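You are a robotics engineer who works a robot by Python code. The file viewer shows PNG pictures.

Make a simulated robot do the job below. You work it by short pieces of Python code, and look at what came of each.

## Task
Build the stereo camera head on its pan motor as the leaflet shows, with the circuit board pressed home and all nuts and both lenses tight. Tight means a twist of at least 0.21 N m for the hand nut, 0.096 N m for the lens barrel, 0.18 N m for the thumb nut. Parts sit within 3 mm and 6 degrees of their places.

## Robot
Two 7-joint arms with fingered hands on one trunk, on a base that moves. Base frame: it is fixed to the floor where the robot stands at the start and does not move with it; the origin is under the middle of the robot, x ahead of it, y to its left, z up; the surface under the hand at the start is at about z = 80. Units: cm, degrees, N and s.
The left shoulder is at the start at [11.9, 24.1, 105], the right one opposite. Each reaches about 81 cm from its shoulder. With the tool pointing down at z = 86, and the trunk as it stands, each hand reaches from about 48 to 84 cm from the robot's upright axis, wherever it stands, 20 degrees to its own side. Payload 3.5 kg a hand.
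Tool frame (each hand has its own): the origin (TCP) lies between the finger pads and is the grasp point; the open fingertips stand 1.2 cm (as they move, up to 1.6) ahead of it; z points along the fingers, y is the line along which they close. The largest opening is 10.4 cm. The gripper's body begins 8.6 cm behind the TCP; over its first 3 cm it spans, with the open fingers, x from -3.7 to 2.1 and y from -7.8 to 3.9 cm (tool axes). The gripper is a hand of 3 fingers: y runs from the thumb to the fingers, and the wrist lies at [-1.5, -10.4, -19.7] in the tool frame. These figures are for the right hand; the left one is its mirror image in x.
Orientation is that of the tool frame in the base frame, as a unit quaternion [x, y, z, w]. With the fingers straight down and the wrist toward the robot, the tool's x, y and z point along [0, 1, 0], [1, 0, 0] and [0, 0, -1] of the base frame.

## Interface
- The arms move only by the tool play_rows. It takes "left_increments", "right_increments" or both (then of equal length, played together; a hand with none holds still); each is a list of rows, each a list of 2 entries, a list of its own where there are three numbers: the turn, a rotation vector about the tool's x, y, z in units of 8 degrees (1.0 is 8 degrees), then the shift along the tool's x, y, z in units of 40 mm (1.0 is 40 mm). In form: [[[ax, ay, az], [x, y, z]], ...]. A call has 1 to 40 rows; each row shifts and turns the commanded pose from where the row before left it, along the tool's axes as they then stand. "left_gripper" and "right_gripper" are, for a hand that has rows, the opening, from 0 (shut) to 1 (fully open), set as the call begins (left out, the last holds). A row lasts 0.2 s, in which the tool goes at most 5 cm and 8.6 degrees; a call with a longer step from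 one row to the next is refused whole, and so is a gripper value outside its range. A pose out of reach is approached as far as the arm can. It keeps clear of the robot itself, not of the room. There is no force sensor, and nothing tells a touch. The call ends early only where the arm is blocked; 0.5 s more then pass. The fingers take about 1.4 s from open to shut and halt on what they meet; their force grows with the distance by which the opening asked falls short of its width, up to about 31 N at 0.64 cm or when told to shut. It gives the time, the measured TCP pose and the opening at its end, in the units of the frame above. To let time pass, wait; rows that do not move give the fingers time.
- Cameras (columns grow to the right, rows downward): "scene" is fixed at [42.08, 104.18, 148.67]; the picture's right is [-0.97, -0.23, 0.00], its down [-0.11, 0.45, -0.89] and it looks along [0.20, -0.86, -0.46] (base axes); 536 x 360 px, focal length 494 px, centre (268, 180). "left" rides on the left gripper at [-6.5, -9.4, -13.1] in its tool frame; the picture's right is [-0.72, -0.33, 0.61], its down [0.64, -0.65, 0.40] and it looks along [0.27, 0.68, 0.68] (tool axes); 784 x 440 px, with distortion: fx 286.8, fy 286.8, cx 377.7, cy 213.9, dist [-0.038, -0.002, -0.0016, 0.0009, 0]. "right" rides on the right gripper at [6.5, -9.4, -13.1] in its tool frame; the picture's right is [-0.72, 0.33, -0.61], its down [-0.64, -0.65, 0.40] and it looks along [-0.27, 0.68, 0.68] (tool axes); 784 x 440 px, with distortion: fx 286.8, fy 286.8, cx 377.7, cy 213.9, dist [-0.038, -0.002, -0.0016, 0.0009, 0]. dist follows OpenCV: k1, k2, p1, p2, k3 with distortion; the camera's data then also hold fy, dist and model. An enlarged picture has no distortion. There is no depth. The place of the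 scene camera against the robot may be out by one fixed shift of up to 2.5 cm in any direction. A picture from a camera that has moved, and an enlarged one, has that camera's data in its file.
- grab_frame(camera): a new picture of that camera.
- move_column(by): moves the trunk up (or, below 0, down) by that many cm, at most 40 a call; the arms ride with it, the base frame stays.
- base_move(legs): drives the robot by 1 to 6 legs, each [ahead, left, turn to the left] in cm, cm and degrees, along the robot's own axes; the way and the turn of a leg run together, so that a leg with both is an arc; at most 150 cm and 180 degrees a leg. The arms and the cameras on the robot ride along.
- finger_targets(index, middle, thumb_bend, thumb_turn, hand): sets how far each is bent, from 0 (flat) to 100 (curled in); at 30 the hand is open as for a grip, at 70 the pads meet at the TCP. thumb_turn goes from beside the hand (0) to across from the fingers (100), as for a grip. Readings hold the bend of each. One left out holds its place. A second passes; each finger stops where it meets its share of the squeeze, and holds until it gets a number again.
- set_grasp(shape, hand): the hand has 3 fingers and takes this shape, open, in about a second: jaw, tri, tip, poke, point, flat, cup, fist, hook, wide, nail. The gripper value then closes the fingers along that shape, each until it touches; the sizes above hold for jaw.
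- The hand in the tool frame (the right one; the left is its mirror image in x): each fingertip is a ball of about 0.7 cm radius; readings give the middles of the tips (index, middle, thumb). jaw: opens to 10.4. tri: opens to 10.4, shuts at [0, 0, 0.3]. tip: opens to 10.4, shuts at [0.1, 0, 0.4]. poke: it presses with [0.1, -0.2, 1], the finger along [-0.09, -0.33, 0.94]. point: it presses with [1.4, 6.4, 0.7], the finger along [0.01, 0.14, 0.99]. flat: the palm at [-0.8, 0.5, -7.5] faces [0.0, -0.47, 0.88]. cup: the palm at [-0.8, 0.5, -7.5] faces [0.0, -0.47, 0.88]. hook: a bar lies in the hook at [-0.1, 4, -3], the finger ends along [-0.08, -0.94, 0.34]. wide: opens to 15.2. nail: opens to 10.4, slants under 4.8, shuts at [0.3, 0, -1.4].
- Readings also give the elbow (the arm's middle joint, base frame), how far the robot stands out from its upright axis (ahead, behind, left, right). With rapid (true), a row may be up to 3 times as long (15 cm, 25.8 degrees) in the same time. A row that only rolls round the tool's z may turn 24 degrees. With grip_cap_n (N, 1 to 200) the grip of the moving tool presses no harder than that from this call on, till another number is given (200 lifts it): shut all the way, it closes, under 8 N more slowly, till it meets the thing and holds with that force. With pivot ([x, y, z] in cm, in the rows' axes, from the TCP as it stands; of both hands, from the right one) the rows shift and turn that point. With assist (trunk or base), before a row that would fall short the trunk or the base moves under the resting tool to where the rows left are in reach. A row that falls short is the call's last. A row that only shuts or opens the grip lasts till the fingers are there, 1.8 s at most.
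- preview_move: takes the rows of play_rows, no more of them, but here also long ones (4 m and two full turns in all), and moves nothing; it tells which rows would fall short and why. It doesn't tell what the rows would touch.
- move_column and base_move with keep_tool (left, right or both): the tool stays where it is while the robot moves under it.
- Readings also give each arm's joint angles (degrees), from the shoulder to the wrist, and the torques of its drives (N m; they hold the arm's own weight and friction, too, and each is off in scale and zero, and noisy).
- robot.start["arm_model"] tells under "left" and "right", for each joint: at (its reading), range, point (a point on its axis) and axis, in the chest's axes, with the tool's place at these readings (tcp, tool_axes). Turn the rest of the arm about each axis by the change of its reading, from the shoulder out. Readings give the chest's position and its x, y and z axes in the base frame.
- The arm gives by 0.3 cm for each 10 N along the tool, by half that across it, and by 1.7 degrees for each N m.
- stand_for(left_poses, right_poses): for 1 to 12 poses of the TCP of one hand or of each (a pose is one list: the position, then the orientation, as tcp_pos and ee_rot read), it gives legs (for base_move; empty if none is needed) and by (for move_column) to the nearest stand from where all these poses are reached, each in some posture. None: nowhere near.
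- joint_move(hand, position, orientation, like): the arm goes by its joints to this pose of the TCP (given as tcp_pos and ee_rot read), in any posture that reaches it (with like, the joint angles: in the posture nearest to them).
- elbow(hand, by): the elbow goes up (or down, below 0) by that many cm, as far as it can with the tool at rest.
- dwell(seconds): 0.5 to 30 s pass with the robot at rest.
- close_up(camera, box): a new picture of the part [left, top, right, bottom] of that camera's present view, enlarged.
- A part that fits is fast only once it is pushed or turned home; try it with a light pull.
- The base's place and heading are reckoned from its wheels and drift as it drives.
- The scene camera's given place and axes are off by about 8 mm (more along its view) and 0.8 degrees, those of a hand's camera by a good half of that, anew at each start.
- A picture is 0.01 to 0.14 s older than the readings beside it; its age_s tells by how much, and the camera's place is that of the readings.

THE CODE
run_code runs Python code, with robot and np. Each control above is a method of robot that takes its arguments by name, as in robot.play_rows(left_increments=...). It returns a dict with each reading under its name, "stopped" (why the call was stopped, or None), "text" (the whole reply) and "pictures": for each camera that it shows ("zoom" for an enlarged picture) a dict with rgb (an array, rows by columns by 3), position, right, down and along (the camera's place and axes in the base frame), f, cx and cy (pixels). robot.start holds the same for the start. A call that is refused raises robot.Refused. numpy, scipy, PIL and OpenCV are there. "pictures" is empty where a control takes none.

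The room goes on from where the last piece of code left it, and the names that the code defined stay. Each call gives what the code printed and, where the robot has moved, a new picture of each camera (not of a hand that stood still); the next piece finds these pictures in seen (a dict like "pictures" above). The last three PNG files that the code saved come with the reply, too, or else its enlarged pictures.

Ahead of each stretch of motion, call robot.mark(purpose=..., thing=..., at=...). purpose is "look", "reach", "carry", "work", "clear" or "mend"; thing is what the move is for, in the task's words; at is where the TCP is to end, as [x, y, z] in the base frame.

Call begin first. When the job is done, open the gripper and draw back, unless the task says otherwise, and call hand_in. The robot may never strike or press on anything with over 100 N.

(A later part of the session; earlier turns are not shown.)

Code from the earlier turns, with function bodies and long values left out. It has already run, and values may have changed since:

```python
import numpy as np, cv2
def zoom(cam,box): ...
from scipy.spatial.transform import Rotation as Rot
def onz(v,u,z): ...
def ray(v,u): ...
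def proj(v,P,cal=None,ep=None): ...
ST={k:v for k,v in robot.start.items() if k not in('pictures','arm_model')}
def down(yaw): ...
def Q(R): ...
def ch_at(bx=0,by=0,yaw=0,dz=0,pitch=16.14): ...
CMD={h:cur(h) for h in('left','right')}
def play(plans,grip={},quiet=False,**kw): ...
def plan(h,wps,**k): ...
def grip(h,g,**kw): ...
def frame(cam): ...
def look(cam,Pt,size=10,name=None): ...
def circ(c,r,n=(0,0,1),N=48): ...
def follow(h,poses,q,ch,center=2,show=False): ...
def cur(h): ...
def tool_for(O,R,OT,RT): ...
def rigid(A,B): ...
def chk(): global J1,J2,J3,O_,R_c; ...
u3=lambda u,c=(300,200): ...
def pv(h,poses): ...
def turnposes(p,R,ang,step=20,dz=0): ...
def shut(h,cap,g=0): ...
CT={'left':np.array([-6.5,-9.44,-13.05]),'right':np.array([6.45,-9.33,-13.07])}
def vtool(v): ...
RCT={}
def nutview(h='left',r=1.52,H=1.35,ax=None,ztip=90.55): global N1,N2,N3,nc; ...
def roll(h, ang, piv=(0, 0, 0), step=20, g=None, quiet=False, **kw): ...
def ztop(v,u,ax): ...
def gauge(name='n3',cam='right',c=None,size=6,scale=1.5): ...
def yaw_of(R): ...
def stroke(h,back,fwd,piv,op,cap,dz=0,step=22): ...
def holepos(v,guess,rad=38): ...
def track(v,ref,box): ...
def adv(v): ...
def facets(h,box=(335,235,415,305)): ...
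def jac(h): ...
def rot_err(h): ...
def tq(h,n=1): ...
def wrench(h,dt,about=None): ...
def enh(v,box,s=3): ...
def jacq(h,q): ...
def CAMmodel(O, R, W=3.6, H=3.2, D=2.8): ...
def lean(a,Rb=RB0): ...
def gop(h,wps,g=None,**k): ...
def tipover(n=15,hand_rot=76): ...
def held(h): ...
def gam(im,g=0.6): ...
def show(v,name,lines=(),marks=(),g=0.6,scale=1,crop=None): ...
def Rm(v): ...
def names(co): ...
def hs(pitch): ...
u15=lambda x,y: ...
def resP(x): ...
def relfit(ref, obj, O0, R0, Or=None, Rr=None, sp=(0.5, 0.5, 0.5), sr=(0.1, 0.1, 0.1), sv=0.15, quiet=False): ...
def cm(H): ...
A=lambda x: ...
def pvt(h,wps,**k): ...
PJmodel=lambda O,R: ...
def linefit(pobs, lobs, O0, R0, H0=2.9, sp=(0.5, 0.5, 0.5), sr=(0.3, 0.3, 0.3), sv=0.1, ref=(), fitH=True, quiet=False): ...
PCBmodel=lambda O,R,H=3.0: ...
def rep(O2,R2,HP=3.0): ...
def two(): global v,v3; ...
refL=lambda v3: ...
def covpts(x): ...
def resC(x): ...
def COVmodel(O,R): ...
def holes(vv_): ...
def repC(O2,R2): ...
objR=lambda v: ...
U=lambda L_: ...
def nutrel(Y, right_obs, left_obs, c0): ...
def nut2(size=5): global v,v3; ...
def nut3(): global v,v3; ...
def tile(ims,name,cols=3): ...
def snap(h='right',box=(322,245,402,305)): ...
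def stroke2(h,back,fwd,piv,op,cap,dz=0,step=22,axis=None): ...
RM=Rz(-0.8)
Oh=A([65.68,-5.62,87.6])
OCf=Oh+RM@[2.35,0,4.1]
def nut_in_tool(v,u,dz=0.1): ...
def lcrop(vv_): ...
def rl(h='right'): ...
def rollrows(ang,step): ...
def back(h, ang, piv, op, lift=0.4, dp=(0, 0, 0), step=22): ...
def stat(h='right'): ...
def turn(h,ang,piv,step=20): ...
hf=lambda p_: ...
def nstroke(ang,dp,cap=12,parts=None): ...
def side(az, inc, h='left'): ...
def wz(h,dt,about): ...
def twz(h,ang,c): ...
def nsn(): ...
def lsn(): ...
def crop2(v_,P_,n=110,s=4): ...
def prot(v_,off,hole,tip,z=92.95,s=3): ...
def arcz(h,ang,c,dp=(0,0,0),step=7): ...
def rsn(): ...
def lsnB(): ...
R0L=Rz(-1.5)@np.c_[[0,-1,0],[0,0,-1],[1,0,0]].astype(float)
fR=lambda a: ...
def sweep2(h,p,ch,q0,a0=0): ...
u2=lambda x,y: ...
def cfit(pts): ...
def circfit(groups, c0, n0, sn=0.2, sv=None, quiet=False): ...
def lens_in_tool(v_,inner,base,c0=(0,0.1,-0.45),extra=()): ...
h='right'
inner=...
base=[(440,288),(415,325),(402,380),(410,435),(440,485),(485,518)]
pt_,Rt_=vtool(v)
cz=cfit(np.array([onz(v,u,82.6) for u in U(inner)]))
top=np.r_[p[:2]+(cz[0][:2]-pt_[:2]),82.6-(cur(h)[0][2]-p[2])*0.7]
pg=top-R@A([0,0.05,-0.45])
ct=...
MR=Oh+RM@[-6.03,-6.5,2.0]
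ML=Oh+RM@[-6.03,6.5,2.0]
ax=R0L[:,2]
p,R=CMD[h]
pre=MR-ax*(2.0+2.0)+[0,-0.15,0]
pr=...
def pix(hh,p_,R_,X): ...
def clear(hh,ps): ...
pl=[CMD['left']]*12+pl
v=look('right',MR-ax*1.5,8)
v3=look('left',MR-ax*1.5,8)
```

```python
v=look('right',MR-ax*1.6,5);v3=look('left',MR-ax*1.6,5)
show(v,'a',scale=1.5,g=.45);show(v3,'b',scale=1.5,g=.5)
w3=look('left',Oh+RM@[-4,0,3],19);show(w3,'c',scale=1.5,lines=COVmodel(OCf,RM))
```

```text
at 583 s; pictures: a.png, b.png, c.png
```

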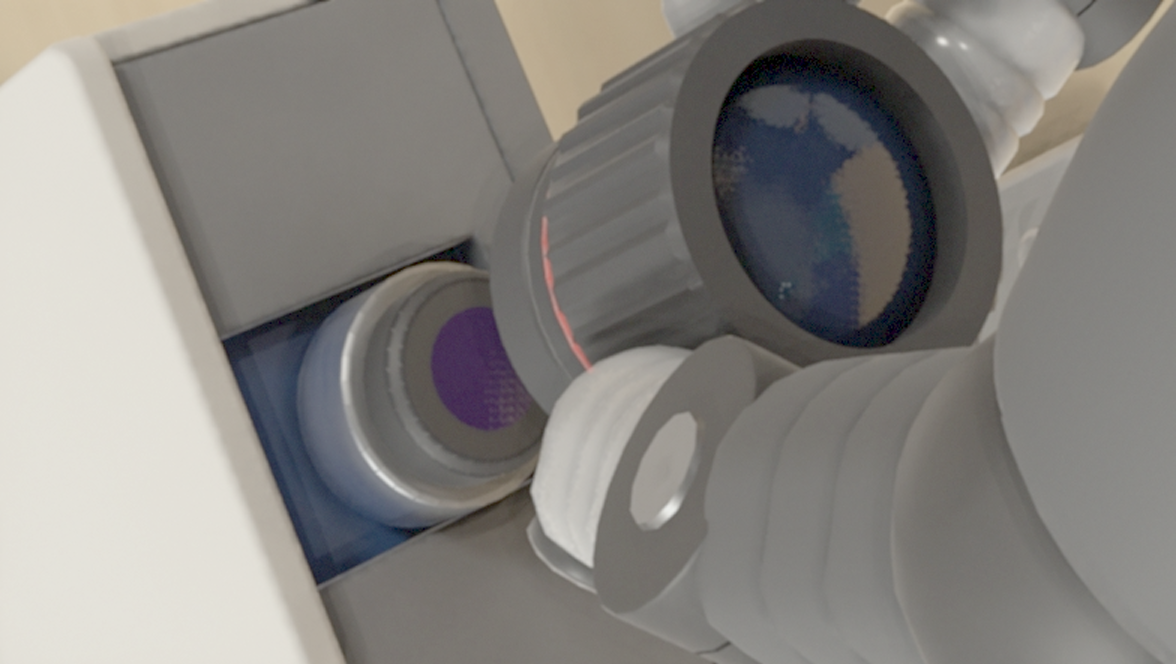

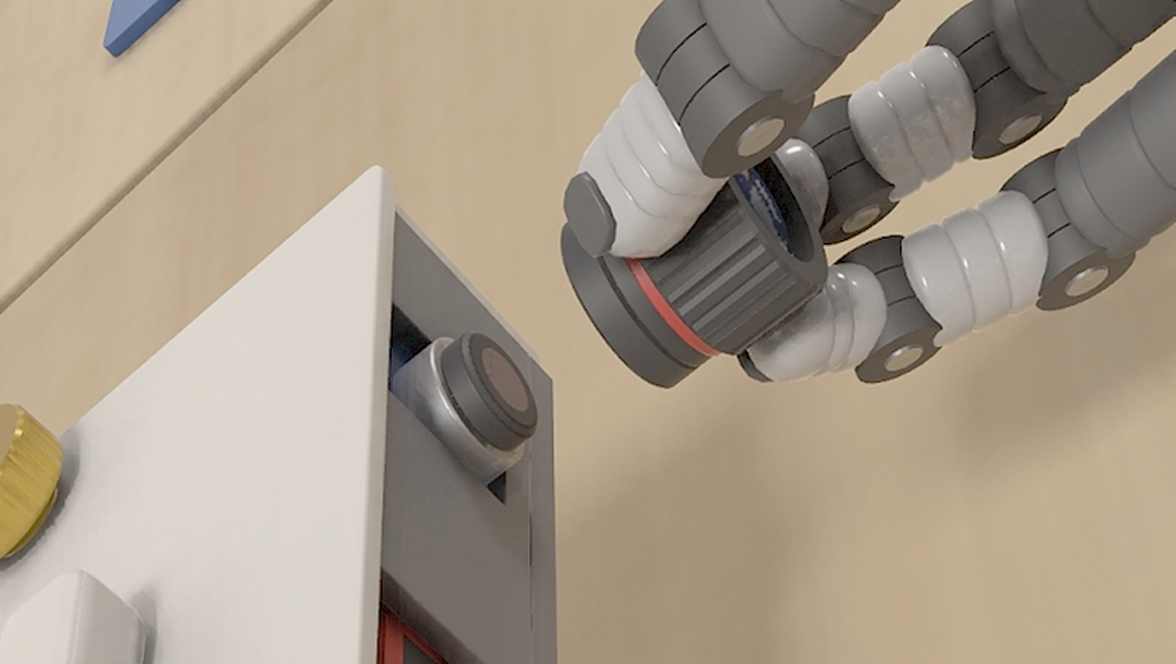

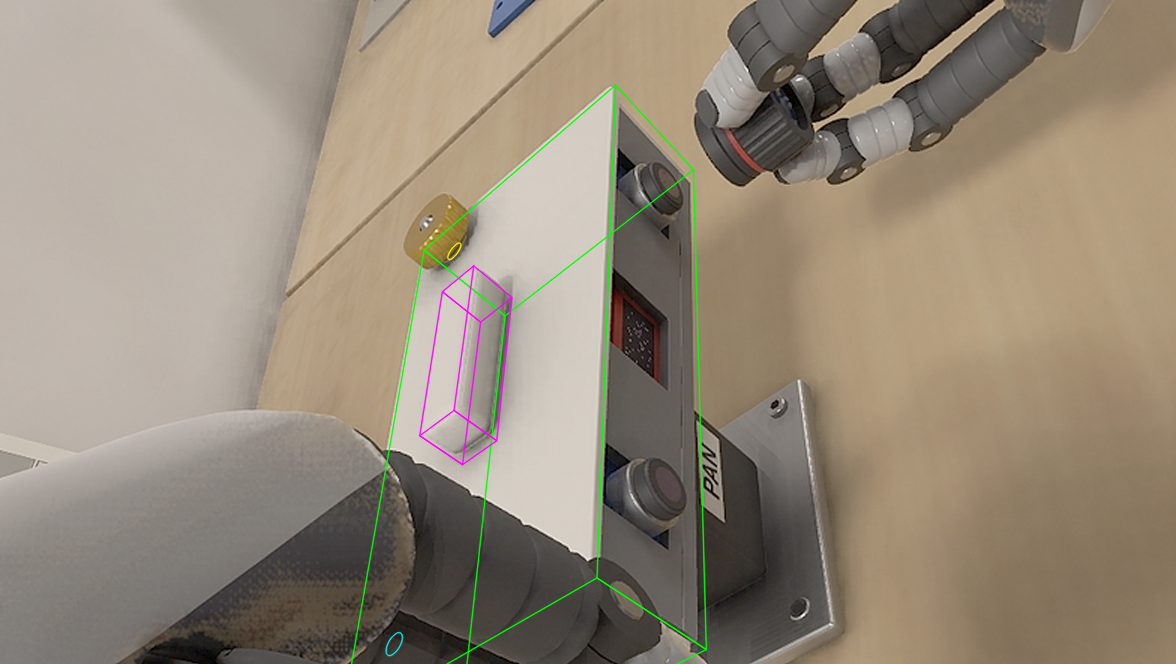

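```python
inner=[(713,150),(722,100),(752,60),(800,39),(850,47),(900,85),(940,140),(965,210),(965,270),(945,320),(860,345),(800,322),(750,268),(722,210)]
base=[(515,180),(495,230),(492,290),(505,350),(530,395)]
ctR,ntR=lens_in_tool(v,inner,base)
pt_,Rt_=vtool(v);cL=pt_+Rt_@ctR;nL=Rt_@ntR;rear=cL+2.6*nL
rearL=[(561,240),(568,275),(590,320),(620,360),(650,383),(668,388)]
def lens_lines(c,n): return [circ(c,1.09,n),circ(c,1.46,n),circ(c+2.6*n,1.3,n),circ(c+1.6*n,1.5,n)]
c2,_=circfit([(v3,U(rearL),1.3,0)],rear,nL,sn=1e-4)
o,d=ray(v3,u15(615,305));sh=c2-rear;sh-=d*(d@sh);print('left picture shift',sh)
def tri_sh(obs):
    A_=np.zeros((3,3));b=np.zeros(3)
    for v_,u,s_ in obs:
        o,d=ray(v_,u);o=o-s_;P_=np.eye(3)-np.outer(d,d);A_+=P_;b+=P_@o
    X=np.linalg.solve(A_,b);return X,[round(float(np.linalg.norm(np.cross(X-(ray(v_,u)[0]-s_),ray(v_,u)[1]))),3) for v_,u,s_ in obs]
Mx,e_=tri_sh([(v,u15(484,368),np.zeros(3)),(v3,u15(505,380),sh)]);print('mount',Mx,e_,'rear of lens',rear,'diff',Mx-rear)
e1=onz(w3,u15(614,90),91.7);e2=onz(w3,u15(595,555),91.7);print('front edge',e1,e2,np.degrees(np.arctan2(-(e2-e1)[0],(e2-e1)[1])))
m1=onz(w3,u15(671,183),89.6);m2=onz(w3,u15(671,486),89.6);print('mounts',m1,m2,np.degrees(np.arctan2(-(m2-m1)[0],(m2-m1)[1])))
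b1=onz(w3,u15(778,406),80.9);b2=onz(w3,u15(799,608),80.9);print('plate screws',b1,b2,np.degrees(np.arctan2(-(b2-b1)[0],(b2-b1)[1])))
show(v,'a',scale=1.5,g=.45,lines=lens_lines(cL,nL)+[circ(Mx,.5,ax),circ(Mx,.72,ax)]);show(v3,'b',scale=1.5,g=.5,lines=lens_lines(cL+sh,nL)+[circ(Mx+sh,.5,ax),circ(Mx+sh,.72,ax)])
```

```text
c [ 54.79 -12.05  89.48] n [1.0, 0.01, 0.009] rms 0.020 sd [0.06 0.01 0.05] [0.44 0.52]
front in tool [ 0.01  0.07 -0.62] axis [-0.021, -0.032, 0.999] rear [-0.05 -0.01  1.98]
c [ 58.03 -13.64  88.82] n [1.0, 0.01, 0.009] rms 0.017 sd [0.22 0.58 0.3 ] [0.01 0.01]
left picture shift [ 0.07 -0.03  0.11]
mount [ 59.36 -12.08  89.69] [0.016, 0.016] rear of lens [ 57.39 -12.03  89.5 ] diff [ 1.97 -0.05  0.2 ]
front edge [ 60.04 -15.62  91.7 ] [60.35  4.09 91.7 ] -0.9178368725421239
mounts [ 59.47 -12.37  89.6 ] [59.75  0.77 89.6 ] -1.2249341394861513
plate screws [ 61.84 -10.78  80.9 ] [61.77 -1.14 80.9 ] 0.38315437332216273
at 583 s; pictures: a.png, b.png
```

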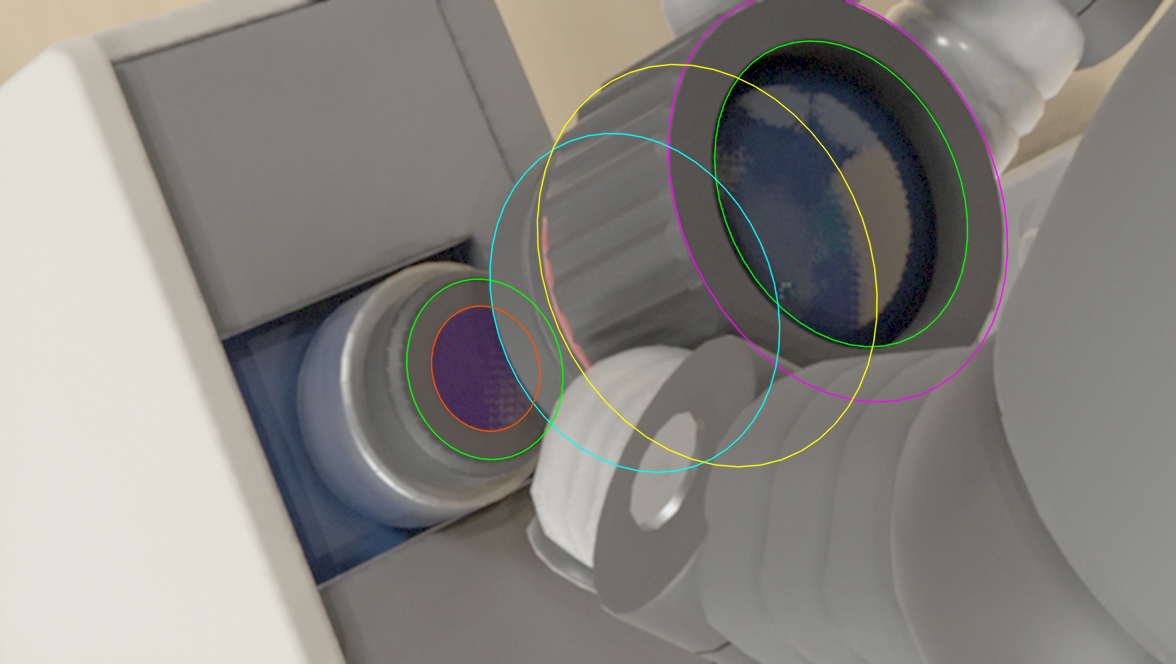

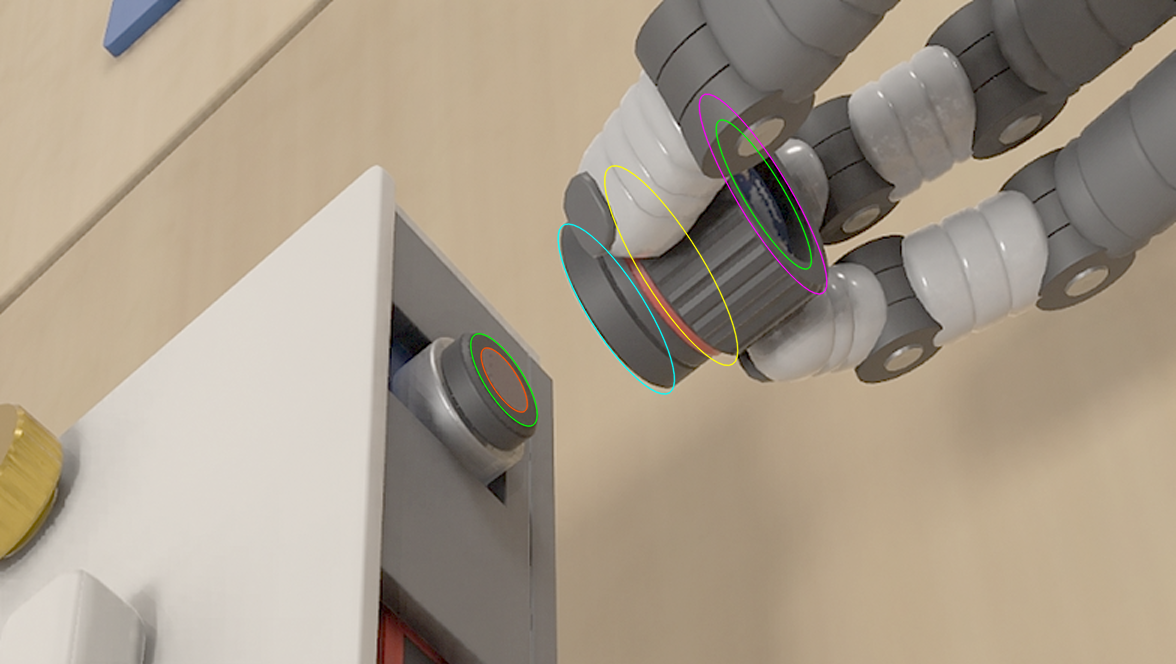

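```python
p,R=CMD[h];tb=tq(h)
robot.mark(purpose='carry',thing='lens barrel',at=(p+[2.4,0,0.17]).round(1).tolist())
gop(h,[(p+A([1.67,-0.045,0.17]),R)],v=0.6)
v=look('right',MR-ax*1.0,5);v3=look('left',MR-ax*1.0,5)
show(v,'a',scale=1.5,g=.45);show(v3,'b',scale=1.5,g=.5)
```

```text
right t 584.6 tcp [ 57.12 -12.17  89.88] meas-cmd [-0.11 -0.04  0.11] [0.09 0.17 0.08] gap 2.19 q [ 117.   12. -119.   94.   41.  -86. -103.] stopped None
at 585 s; pictures: scene, right, a.png, b.png
```

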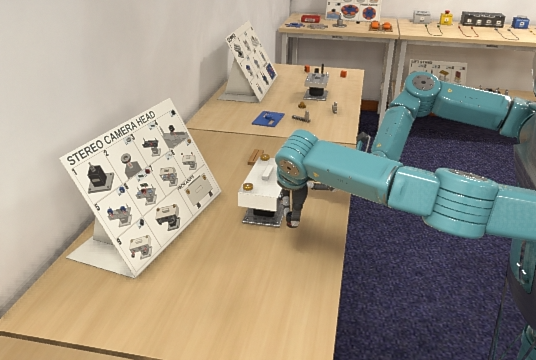

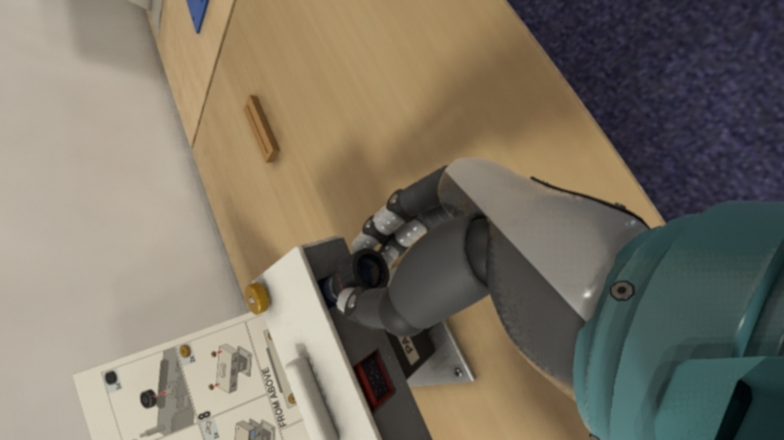

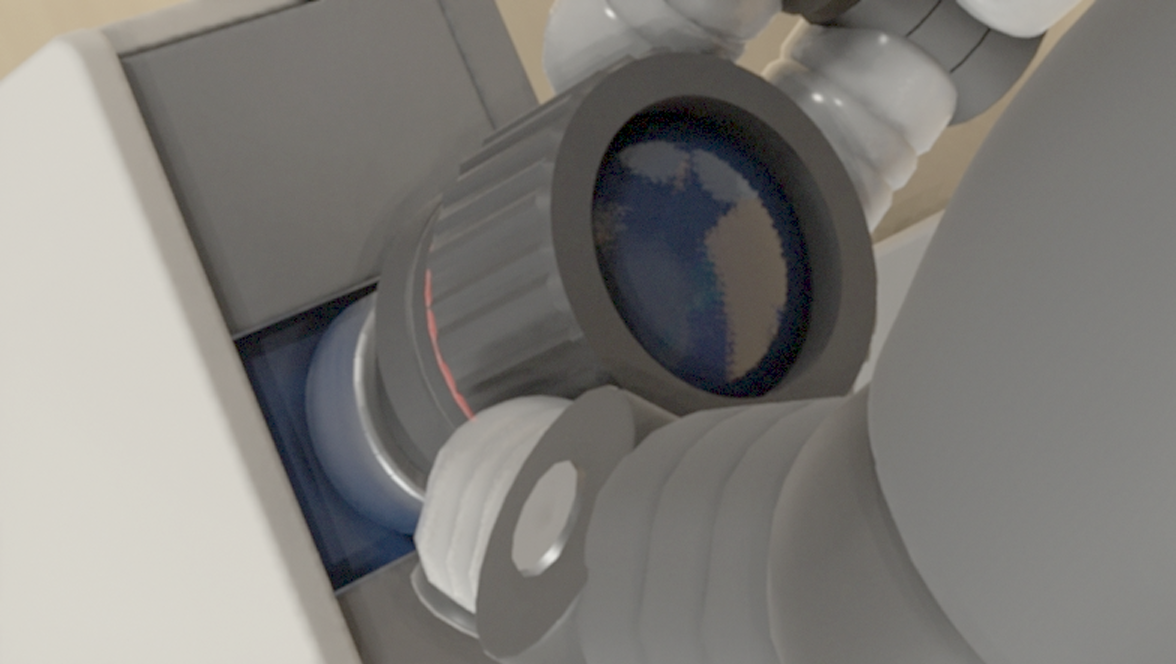

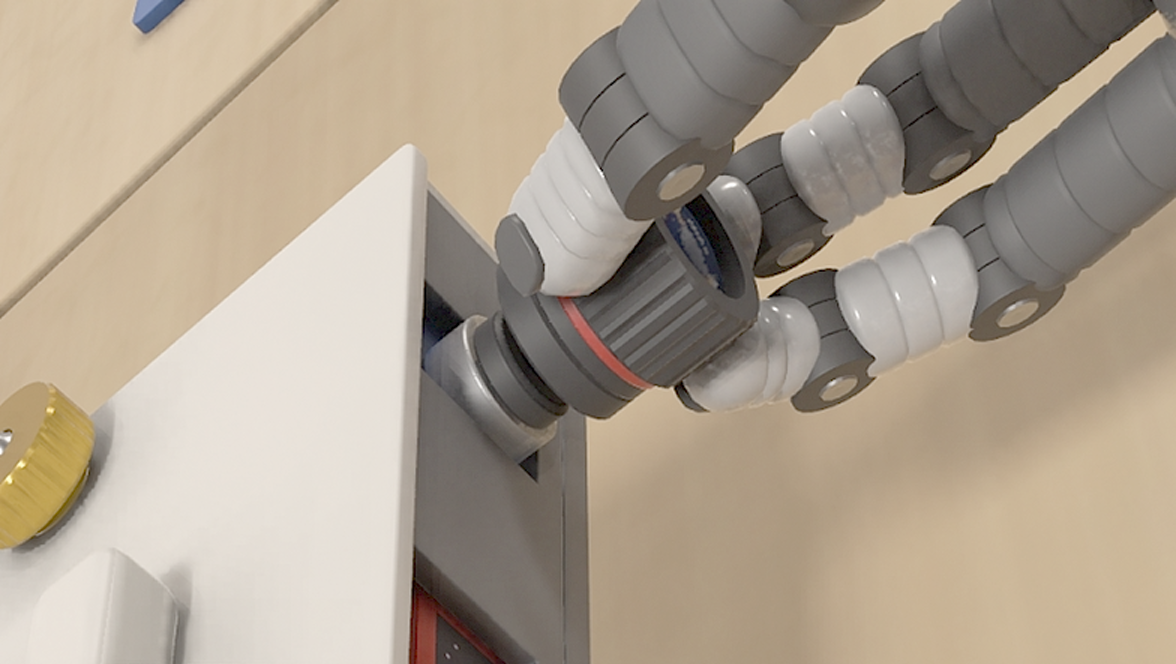

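```python
ctR,ntR=lens_in_tool(v,[(592,215),(602,160),(632,115),(685,96),(735,108),(782,148),(822,210),(842,275),(836,335),(810,378),(730,396),(672,372),(625,320),(600,265)],[(395,235),(378,285),(376,345),(392,405),(415,448)])
pt_,Rt_=vtool(v);cL=pt_+Rt_@ctR;nL=Rt_@ntR;rear=cL+2.6*nL
def onx(v_,u,x): o,d=ray(v_,u);return o+d*(x-o[0])/d[0]
a_,b_=onx(v,u15(233,339),60.5),onx(v,u15(335,595),60.5);print('window',a_,b_,(a_+b_)/2,'rear',rear)
cc,_=circfit([(v,U([(358,370),(368,325),(365,420),(392,470),(420,494)]),0.96,0)],MR+0.5*ax,ax,sn=1e-4)
J=np.array([proj(v3,rear+0.1*e)[0]-proj(v3,rear)[0] for e in np.eye(3)]).T*15;print(J)
for dy in (-0.1,0,0.1): print(dy,np.linalg.solve(J[:,[0,2]],A([-10,22])-J[:,1]*dy))
```

```text
c [ 56.54 -12.12  89.83] n [1.0, 0.0, 0.003] rms 0.018 sd [0.06 0.01 0.05] [0.45 0.51]
front in tool [ 0.01  0.06 -0.62] axis [-0.015, -0.019, 1.0] rear [-0.03  0.01  1.98]
window [ 60.5  -13.11  91.3 ] [ 60.5  -11.03  91.33] [ 60.5  -12.07  91.32] rear [ 59.14 -12.12  89.84]
c [ 60.09 -12.03  89.81] n [1.0, -0.026, 0.0] rms 0.001 sd [1.13 0.03 0.72] [0.01 0.01]
[[-51.49   1.26 -45.91]
 [ 40.86  40.67 -48.72]]
-0.1 [ 0.38 -0.21]
0 [ 0.34 -0.17]
0.1 [ 0.3  -0.12]
at 585 s; pictures: none, as the robot has not moved
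```

```python
p,R=CMD[h];tb=tq(h)
gop(h,[(p+A([0.15,0.07,-0.13]),R),(p+A([0.47,0.065,-0.13]),R)],v=0.2,rnd=.05)
wrench(h,tq(h)-tb)
def side_snap(cam='left',X=None):
    z=look(cam,MR-ax*1.0 if X is None else X,5);return z
v=look('right',MR-ax*1.0,5);v3=side_snap()
show(v,'a',scale=1.5,g=.45);show(v3,'b',scale=1.5,g=.5)
```

```text
right t 586.3 tcp [ 57.64 -12.14  89.55] meas-cmd [-0.06 -0.08 -0.09] [-0.06  0.02 -0.  ] gap 2.15 q [ 116.   12. -119.   92.   41.  -85. -103.] stopped None
F [-2.09  0.09 -2.29] M [0.09 0.03 0.08] twist about tool z 0.09 +- 0.08 res [ 0.25  0.23 -0.14  0.17  0.01  0.06 -0.  ]
at 586 s; pictures: scene, right, a.png, b.png
```

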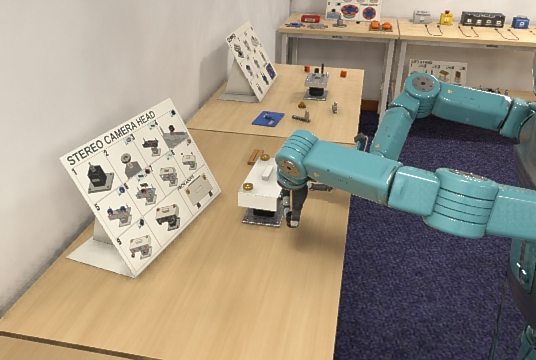

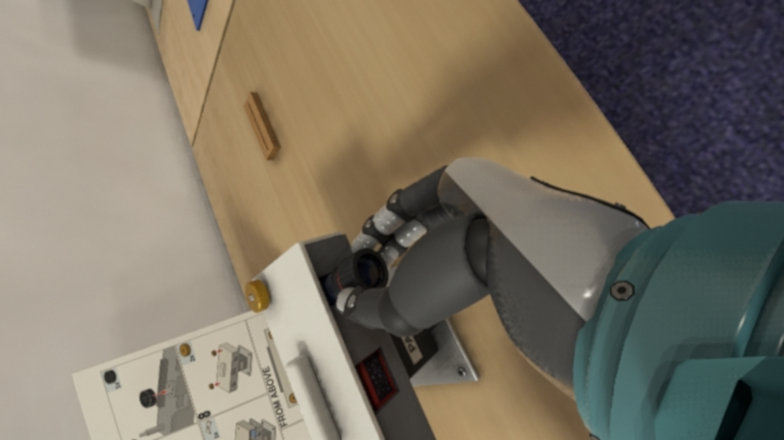

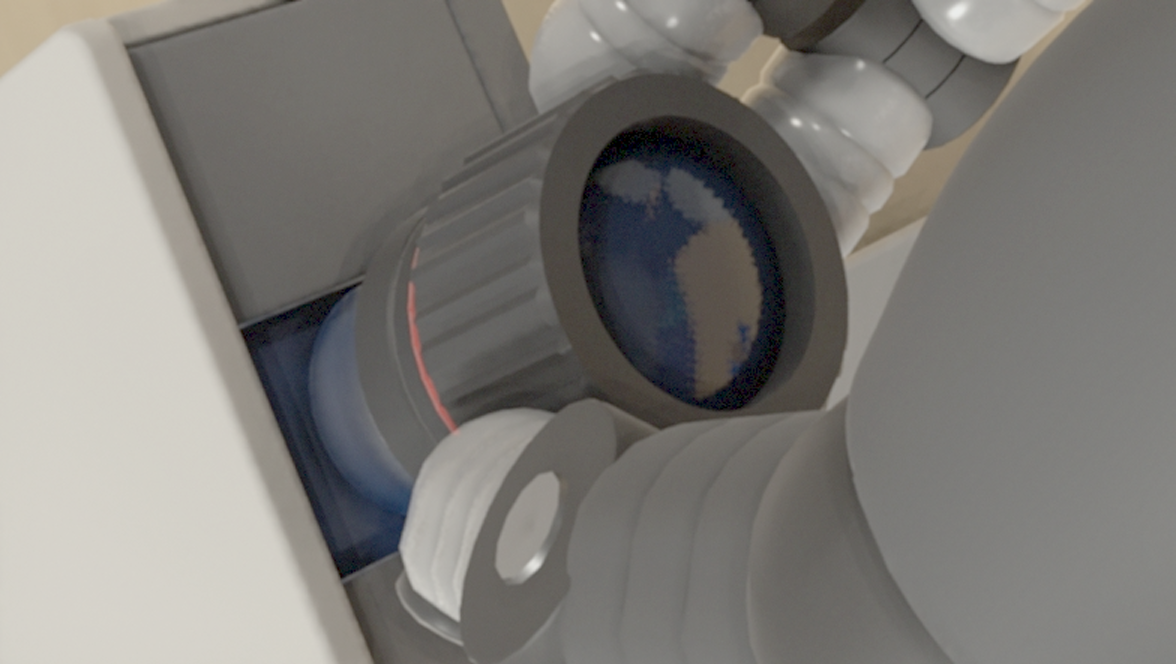

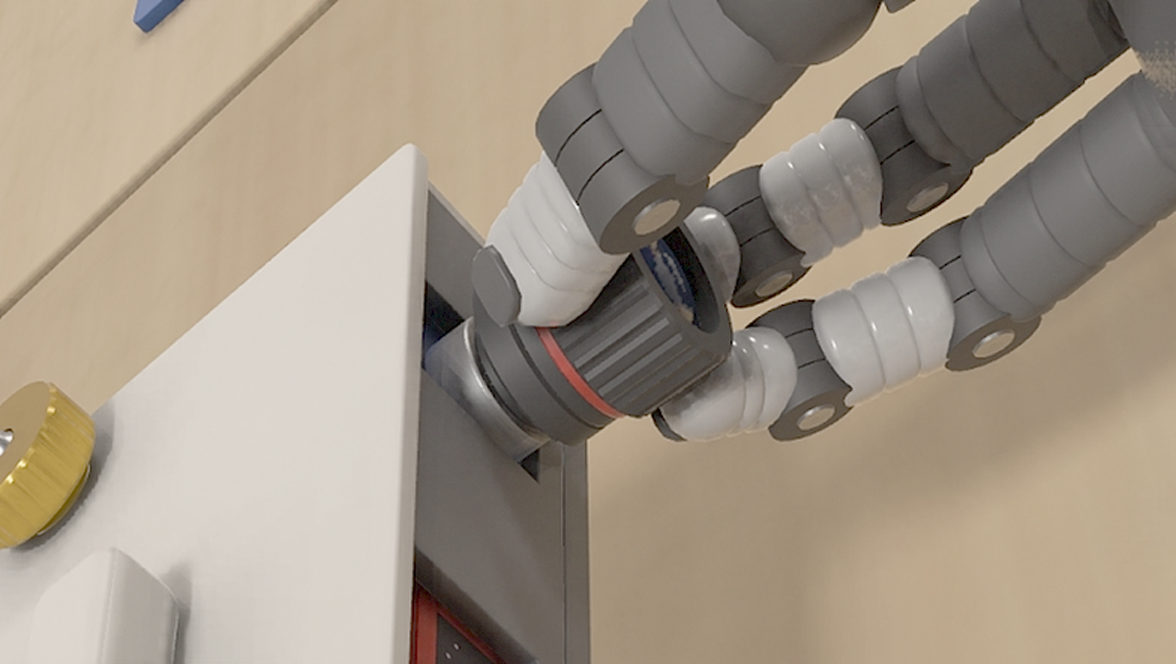

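```python
p,R=CMD[h];tb=tq(h)
robot.mark(purpose='work',thing='lens barrel',at=(p+[0.3,0,0]).round(1).tolist())
uLs=proj(frame('left'),MR-ax*0.7)[0]
def obs(cam='left',u=None):
    u=uLs if u is None else u
    z=zoom(cam,[u[0]-53,u[1]-30,u[0]+53,u[1]+30]);return cv2.resize(np.ascontiguousarray(gam(z['rgb'],.55)[111:331,282:502]),(660,660),interpolation=cv2.INTER_CUBIC)
o0=obs()
gop(h,[(p+0.16*ax,R)],v=0.2)
wrench(h,tq(h)-tb)
o1=obs();tile([o0,o1],'s',2)
```

```text
right t 586.8 tcp [ 57.67 -12.14  89.54] meas-cmd [-0.19 -0.08 -0.1 ] [ 0.02  0.06 -0.07] gap 2.16 q [ 116.   12. -119.   92.   41.  -85. -104.] stopped None
F [ 3.74  0.5  -0.94] M [-0.07  0.02 -0.12] twist about tool z -0.07 +- 0.08 res [-0.2  -0.34  0.22 -0.29  0.05 -0.06 -0.  ]
at 587 s; pictures: scene, s.png
```

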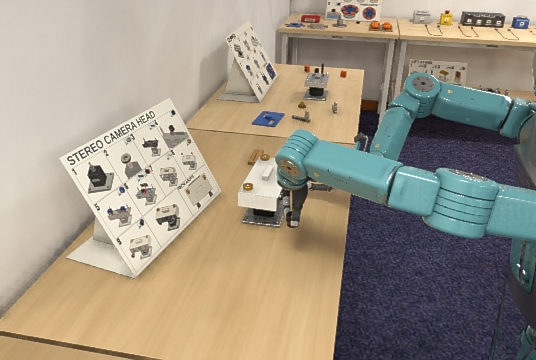

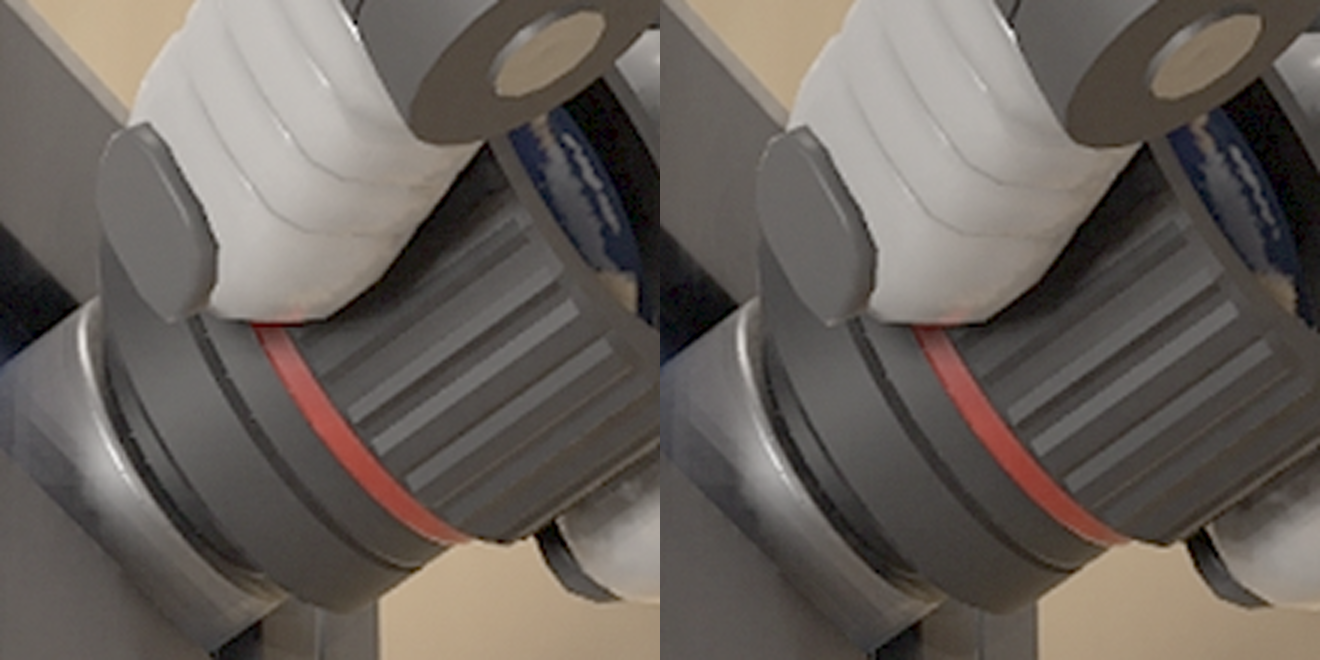

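```python
pivL=(0.0,0.03,0)
print(robot.preview_move(right_increments=rollrows(112,18),pivot=list(pivL))['text'].split('\n')[0])
turn(h,112,pivL,16)
o2=obs();tile([o1,o2],'s',2);print(ST['right_joint angles'])
```

```text
every row is in reach
t 588.8 gap 2.16 [[0.91, 1.68, 0.4], [-0.79, 1.68, 0.36], [-0.05, -1.98, 0.25]] lag -0.16 [-0.2   0.   -0.16] tq [ 2.54 -0.03  0.32  0.26]
[73.9, 43.1, -69.6, 103.8, 5.2, -23.5, -37.4]
at 589 s; pictures: scene, right, s.png
```

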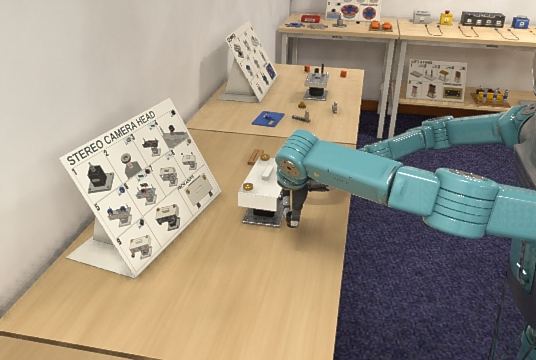

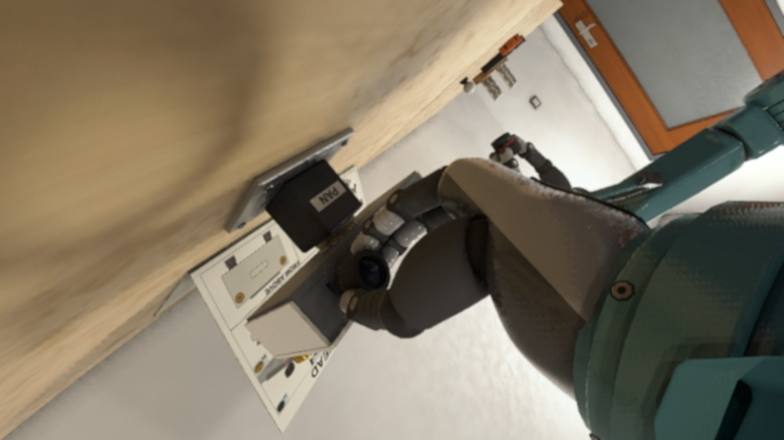

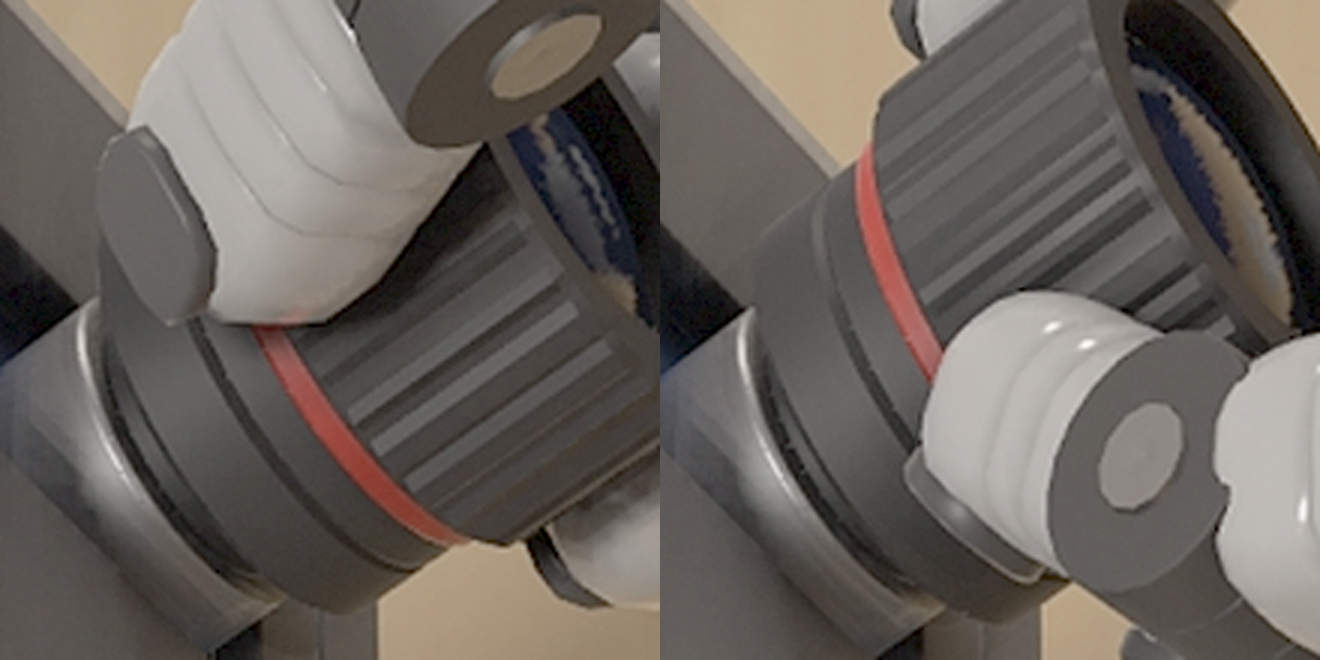

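```python
p,R=CMD[h];tb=tq(h)
gop(h,[(p-0.28*ax,R)],v=0.2)
wrench(h,tq(h)-tb)
o3=obs();tile([o2,o3],'s',2)
```

```text
right t 589.6 tcp [ 57.62 -12.04  89.74] meas-cmd [0.04 0.06 0.12] [ 0.09 -0.08  0.07] gap 2.01 q [ 73.  43. -69. 104.   4. -23. -37.] stopped None
F [-2.12  0.33 -0.34] M [ 0.05 -0.04  0.02] twist about tool z 0.05 +- 0.10 res [-0.18  0.01  0.08 -0.03 -0.04  0.04  0.  ]
at 590 s; pictures: scene, s.png
```

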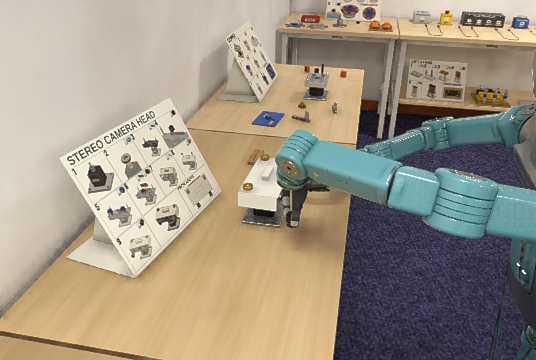

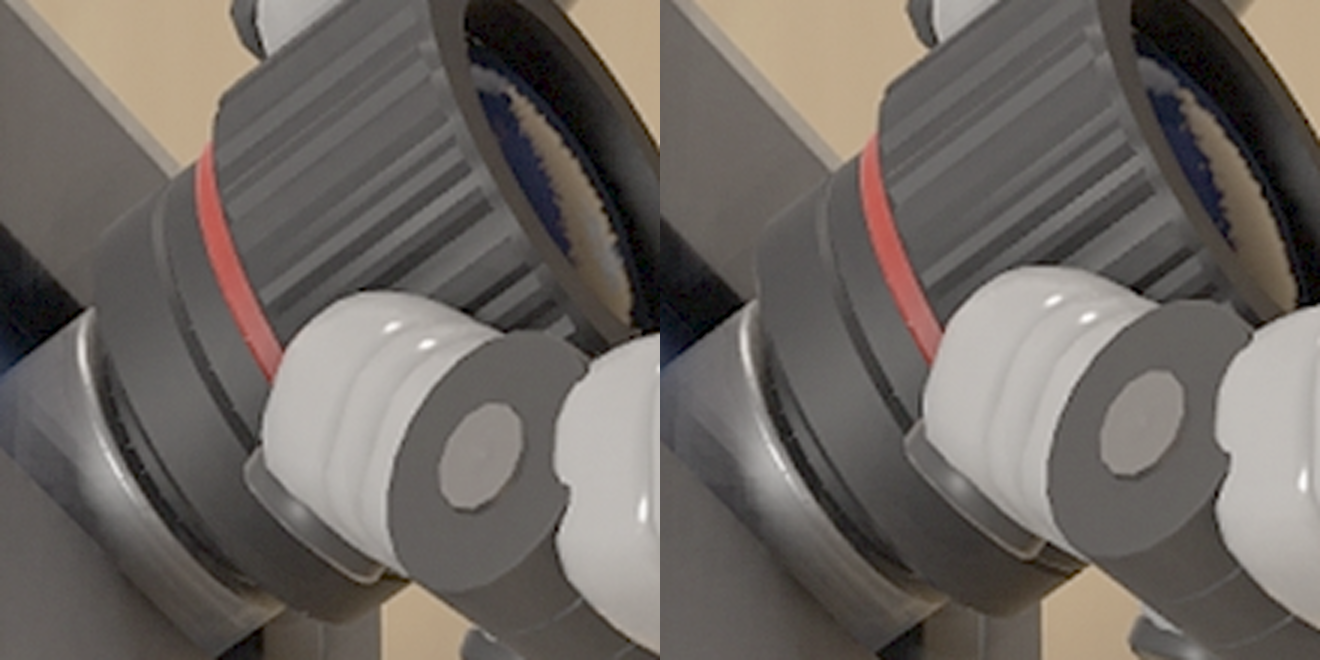

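```python
p,R=CMD[h];tb=tq(h)
gop(h,[(p-0.22*ax,R)],v=0.2)
wrench(h,tq(h)-tb)
o4=obs();tile([o3,o4],'s',2)
```

```text
right t 590.2 tcp [ 57.71 -12.11  89.75] meas-cmd [ 0.35 -0.01  0.13] [ 0.01 -0.17  0.  ] gap 1.97 q [ 73.  43. -69. 104.   4. -24. -37.] stopped None
F [-7.06 -1.75 -0.15] M [-0.06  0.05 -0.07] twist about tool z -0.06 +- 0.10 res [ 0.09 -0.12 -0.01  0.08  0.02 -0.08  0.  ]
at 590 s; pictures: scene, s.png
```

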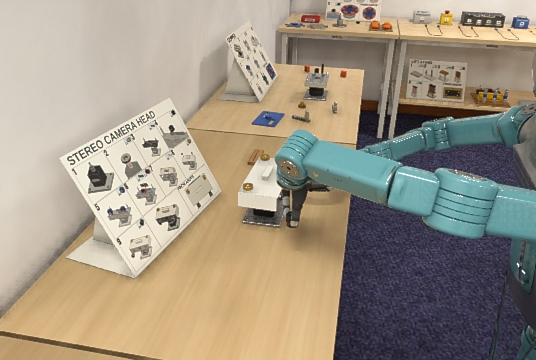

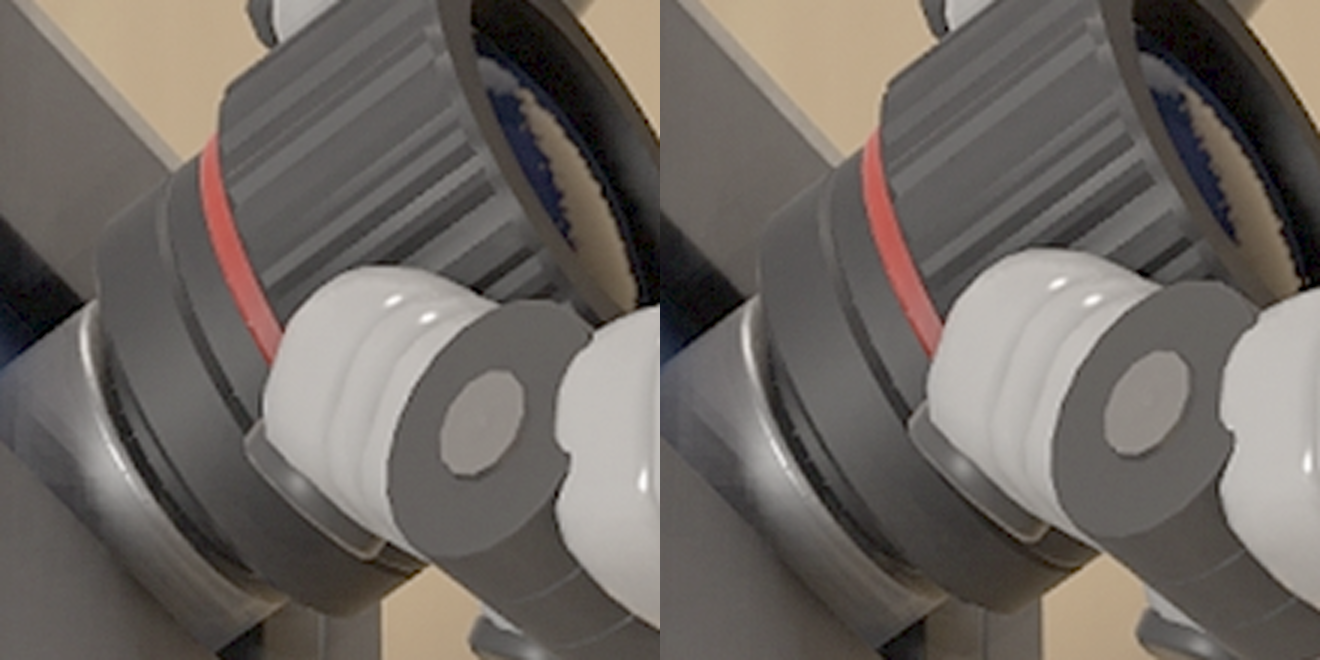

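```python
print(robot.preview_move(right_increments=rollrows(-185,22),pivot=list(pivL))['text'].split('\n')[0])
def lstroke(h,ang,dp,cap=10,parts=None,ob=obs,op=4.2):
    t=robot.preview_move(**{h+'_increments':rollrows(-ang,22)},pivot=list(pivL))['text'].split('\n')[0]
    assert 'every row' in t,t
    back(h,ang,pivL,op,lift=0,dp=dp)
    grip(h,0,grip_cap_n=cap,quiet=True)
    if ST[h+'_finger_gap']>3.0: grip(h,0,grip_cap_n=cap,quiet=True)
    stat(h);oo.append(ob())
    for a in (parts or [ang]):
        turn(h,a,pivL,20);oo.append(ob())
oo=[]
lstroke(h,185,0.38*ax)
tile([o4]+oo,'s',3);print(ST['right_joint angles'])
```

```text
every row is in reach
t 595.4 gap 2.51 [[0.85, 1.89, 0.4], [-0.84, 1.93, 0.31], [0.03, -1.89, 0.3]] lag -0.14 [ 0.05 -0.17 -0.04] tq [-1.18 -0.72 -0.47  0.05]
t 598.1 gap 2.24 [[0.85, 1.89, 0.4], [-0.89, 1.81, 0.38], [-0.14, -1.88, 0.26]] lag 0.25 [-0.13 -0.04 -0.17] tq [3.34 0.08 0.53 0.2 ]
[62.1, 38.4, -52.8, 104.6, 19.7, -26.3, -61.7]
at 598 s; pictures: scene, s.png
```

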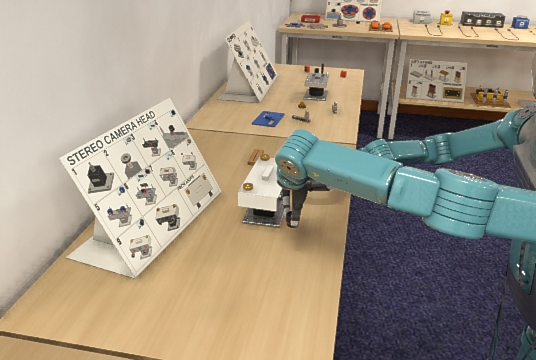

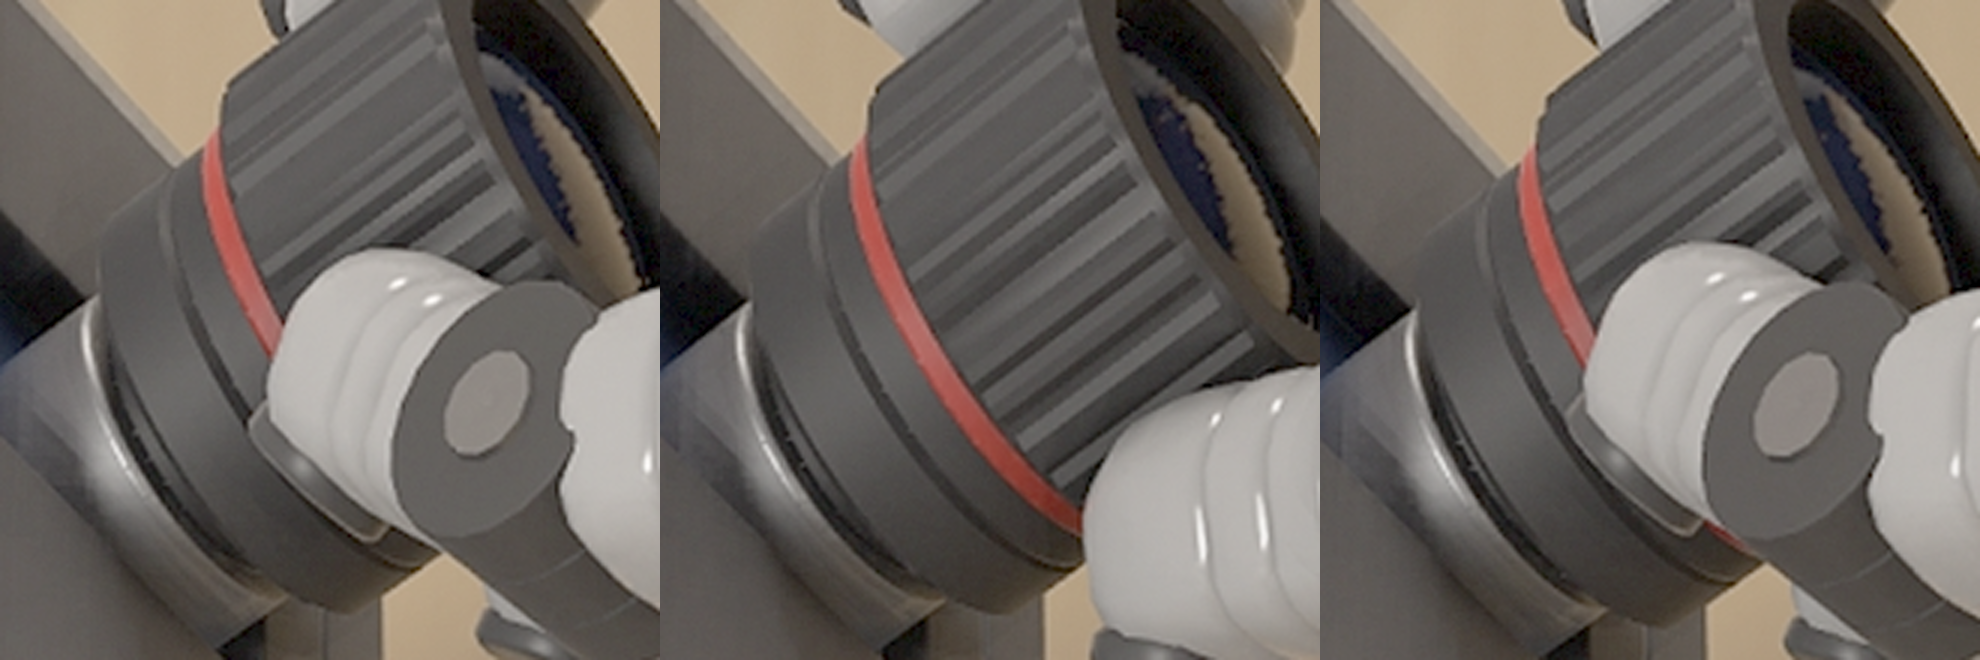

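```python
def rs2(): return cv2.resize(np.ascontiguousarray(gam(zoom('right',[362-53,272-30,362+53,272+30])['rgb'],.5)[:440,170:610]),(660,660))
def both(): return (obs(),rs2())
oo=[]
for i in range(2): lstroke(h,185,0.05*ax,ob=both)
tile([cv2.resize(o[0],(480,480)) for o in oo]+[cv2.resize(o[1],(480,480)) for o in oo],'s',4)
```

```text
t 603.0 gap 2.3 [[0.93, 1.87, 0.4], [-0.94, 1.75, 0.36], [-0.01, -1.87, 0.33]] lag 0.10 [-0.1  -0.1  -0.09] tq [-1.08 -0.7  -0.34  0.06]
t 605.6 gap 2.07 [[0.92, 1.84, 0.38], [-1.03, 1.7, 0.33], [-0.01, -1.87, 0.33]] lag 0.25 [-0.19 -0.13 -0.06] tq [ 2.64 -0.07  0.32  0.27]
t 611.1 gap 2.29 [[0.84, 1.8, 0.32], [-0.83, 1.83, 0.27], [0.04, -2.0, 0.31]] lag 0.10 [ 0.1  -0.06 -0.22] tq [-0.45 -0.86 -0.19  0.09]
t 613.8 gap 2.17 [[0.87, 1.72, 0.34], [-0.89, 1.7, 0.25], [-0.15, -2.02, 0.35]] lag 0.25 [-0.19 -0.07 -0.09] tq [ 2.68 -0.08  0.2   0.19]
at 614 s; pictures: scene, s.png
```

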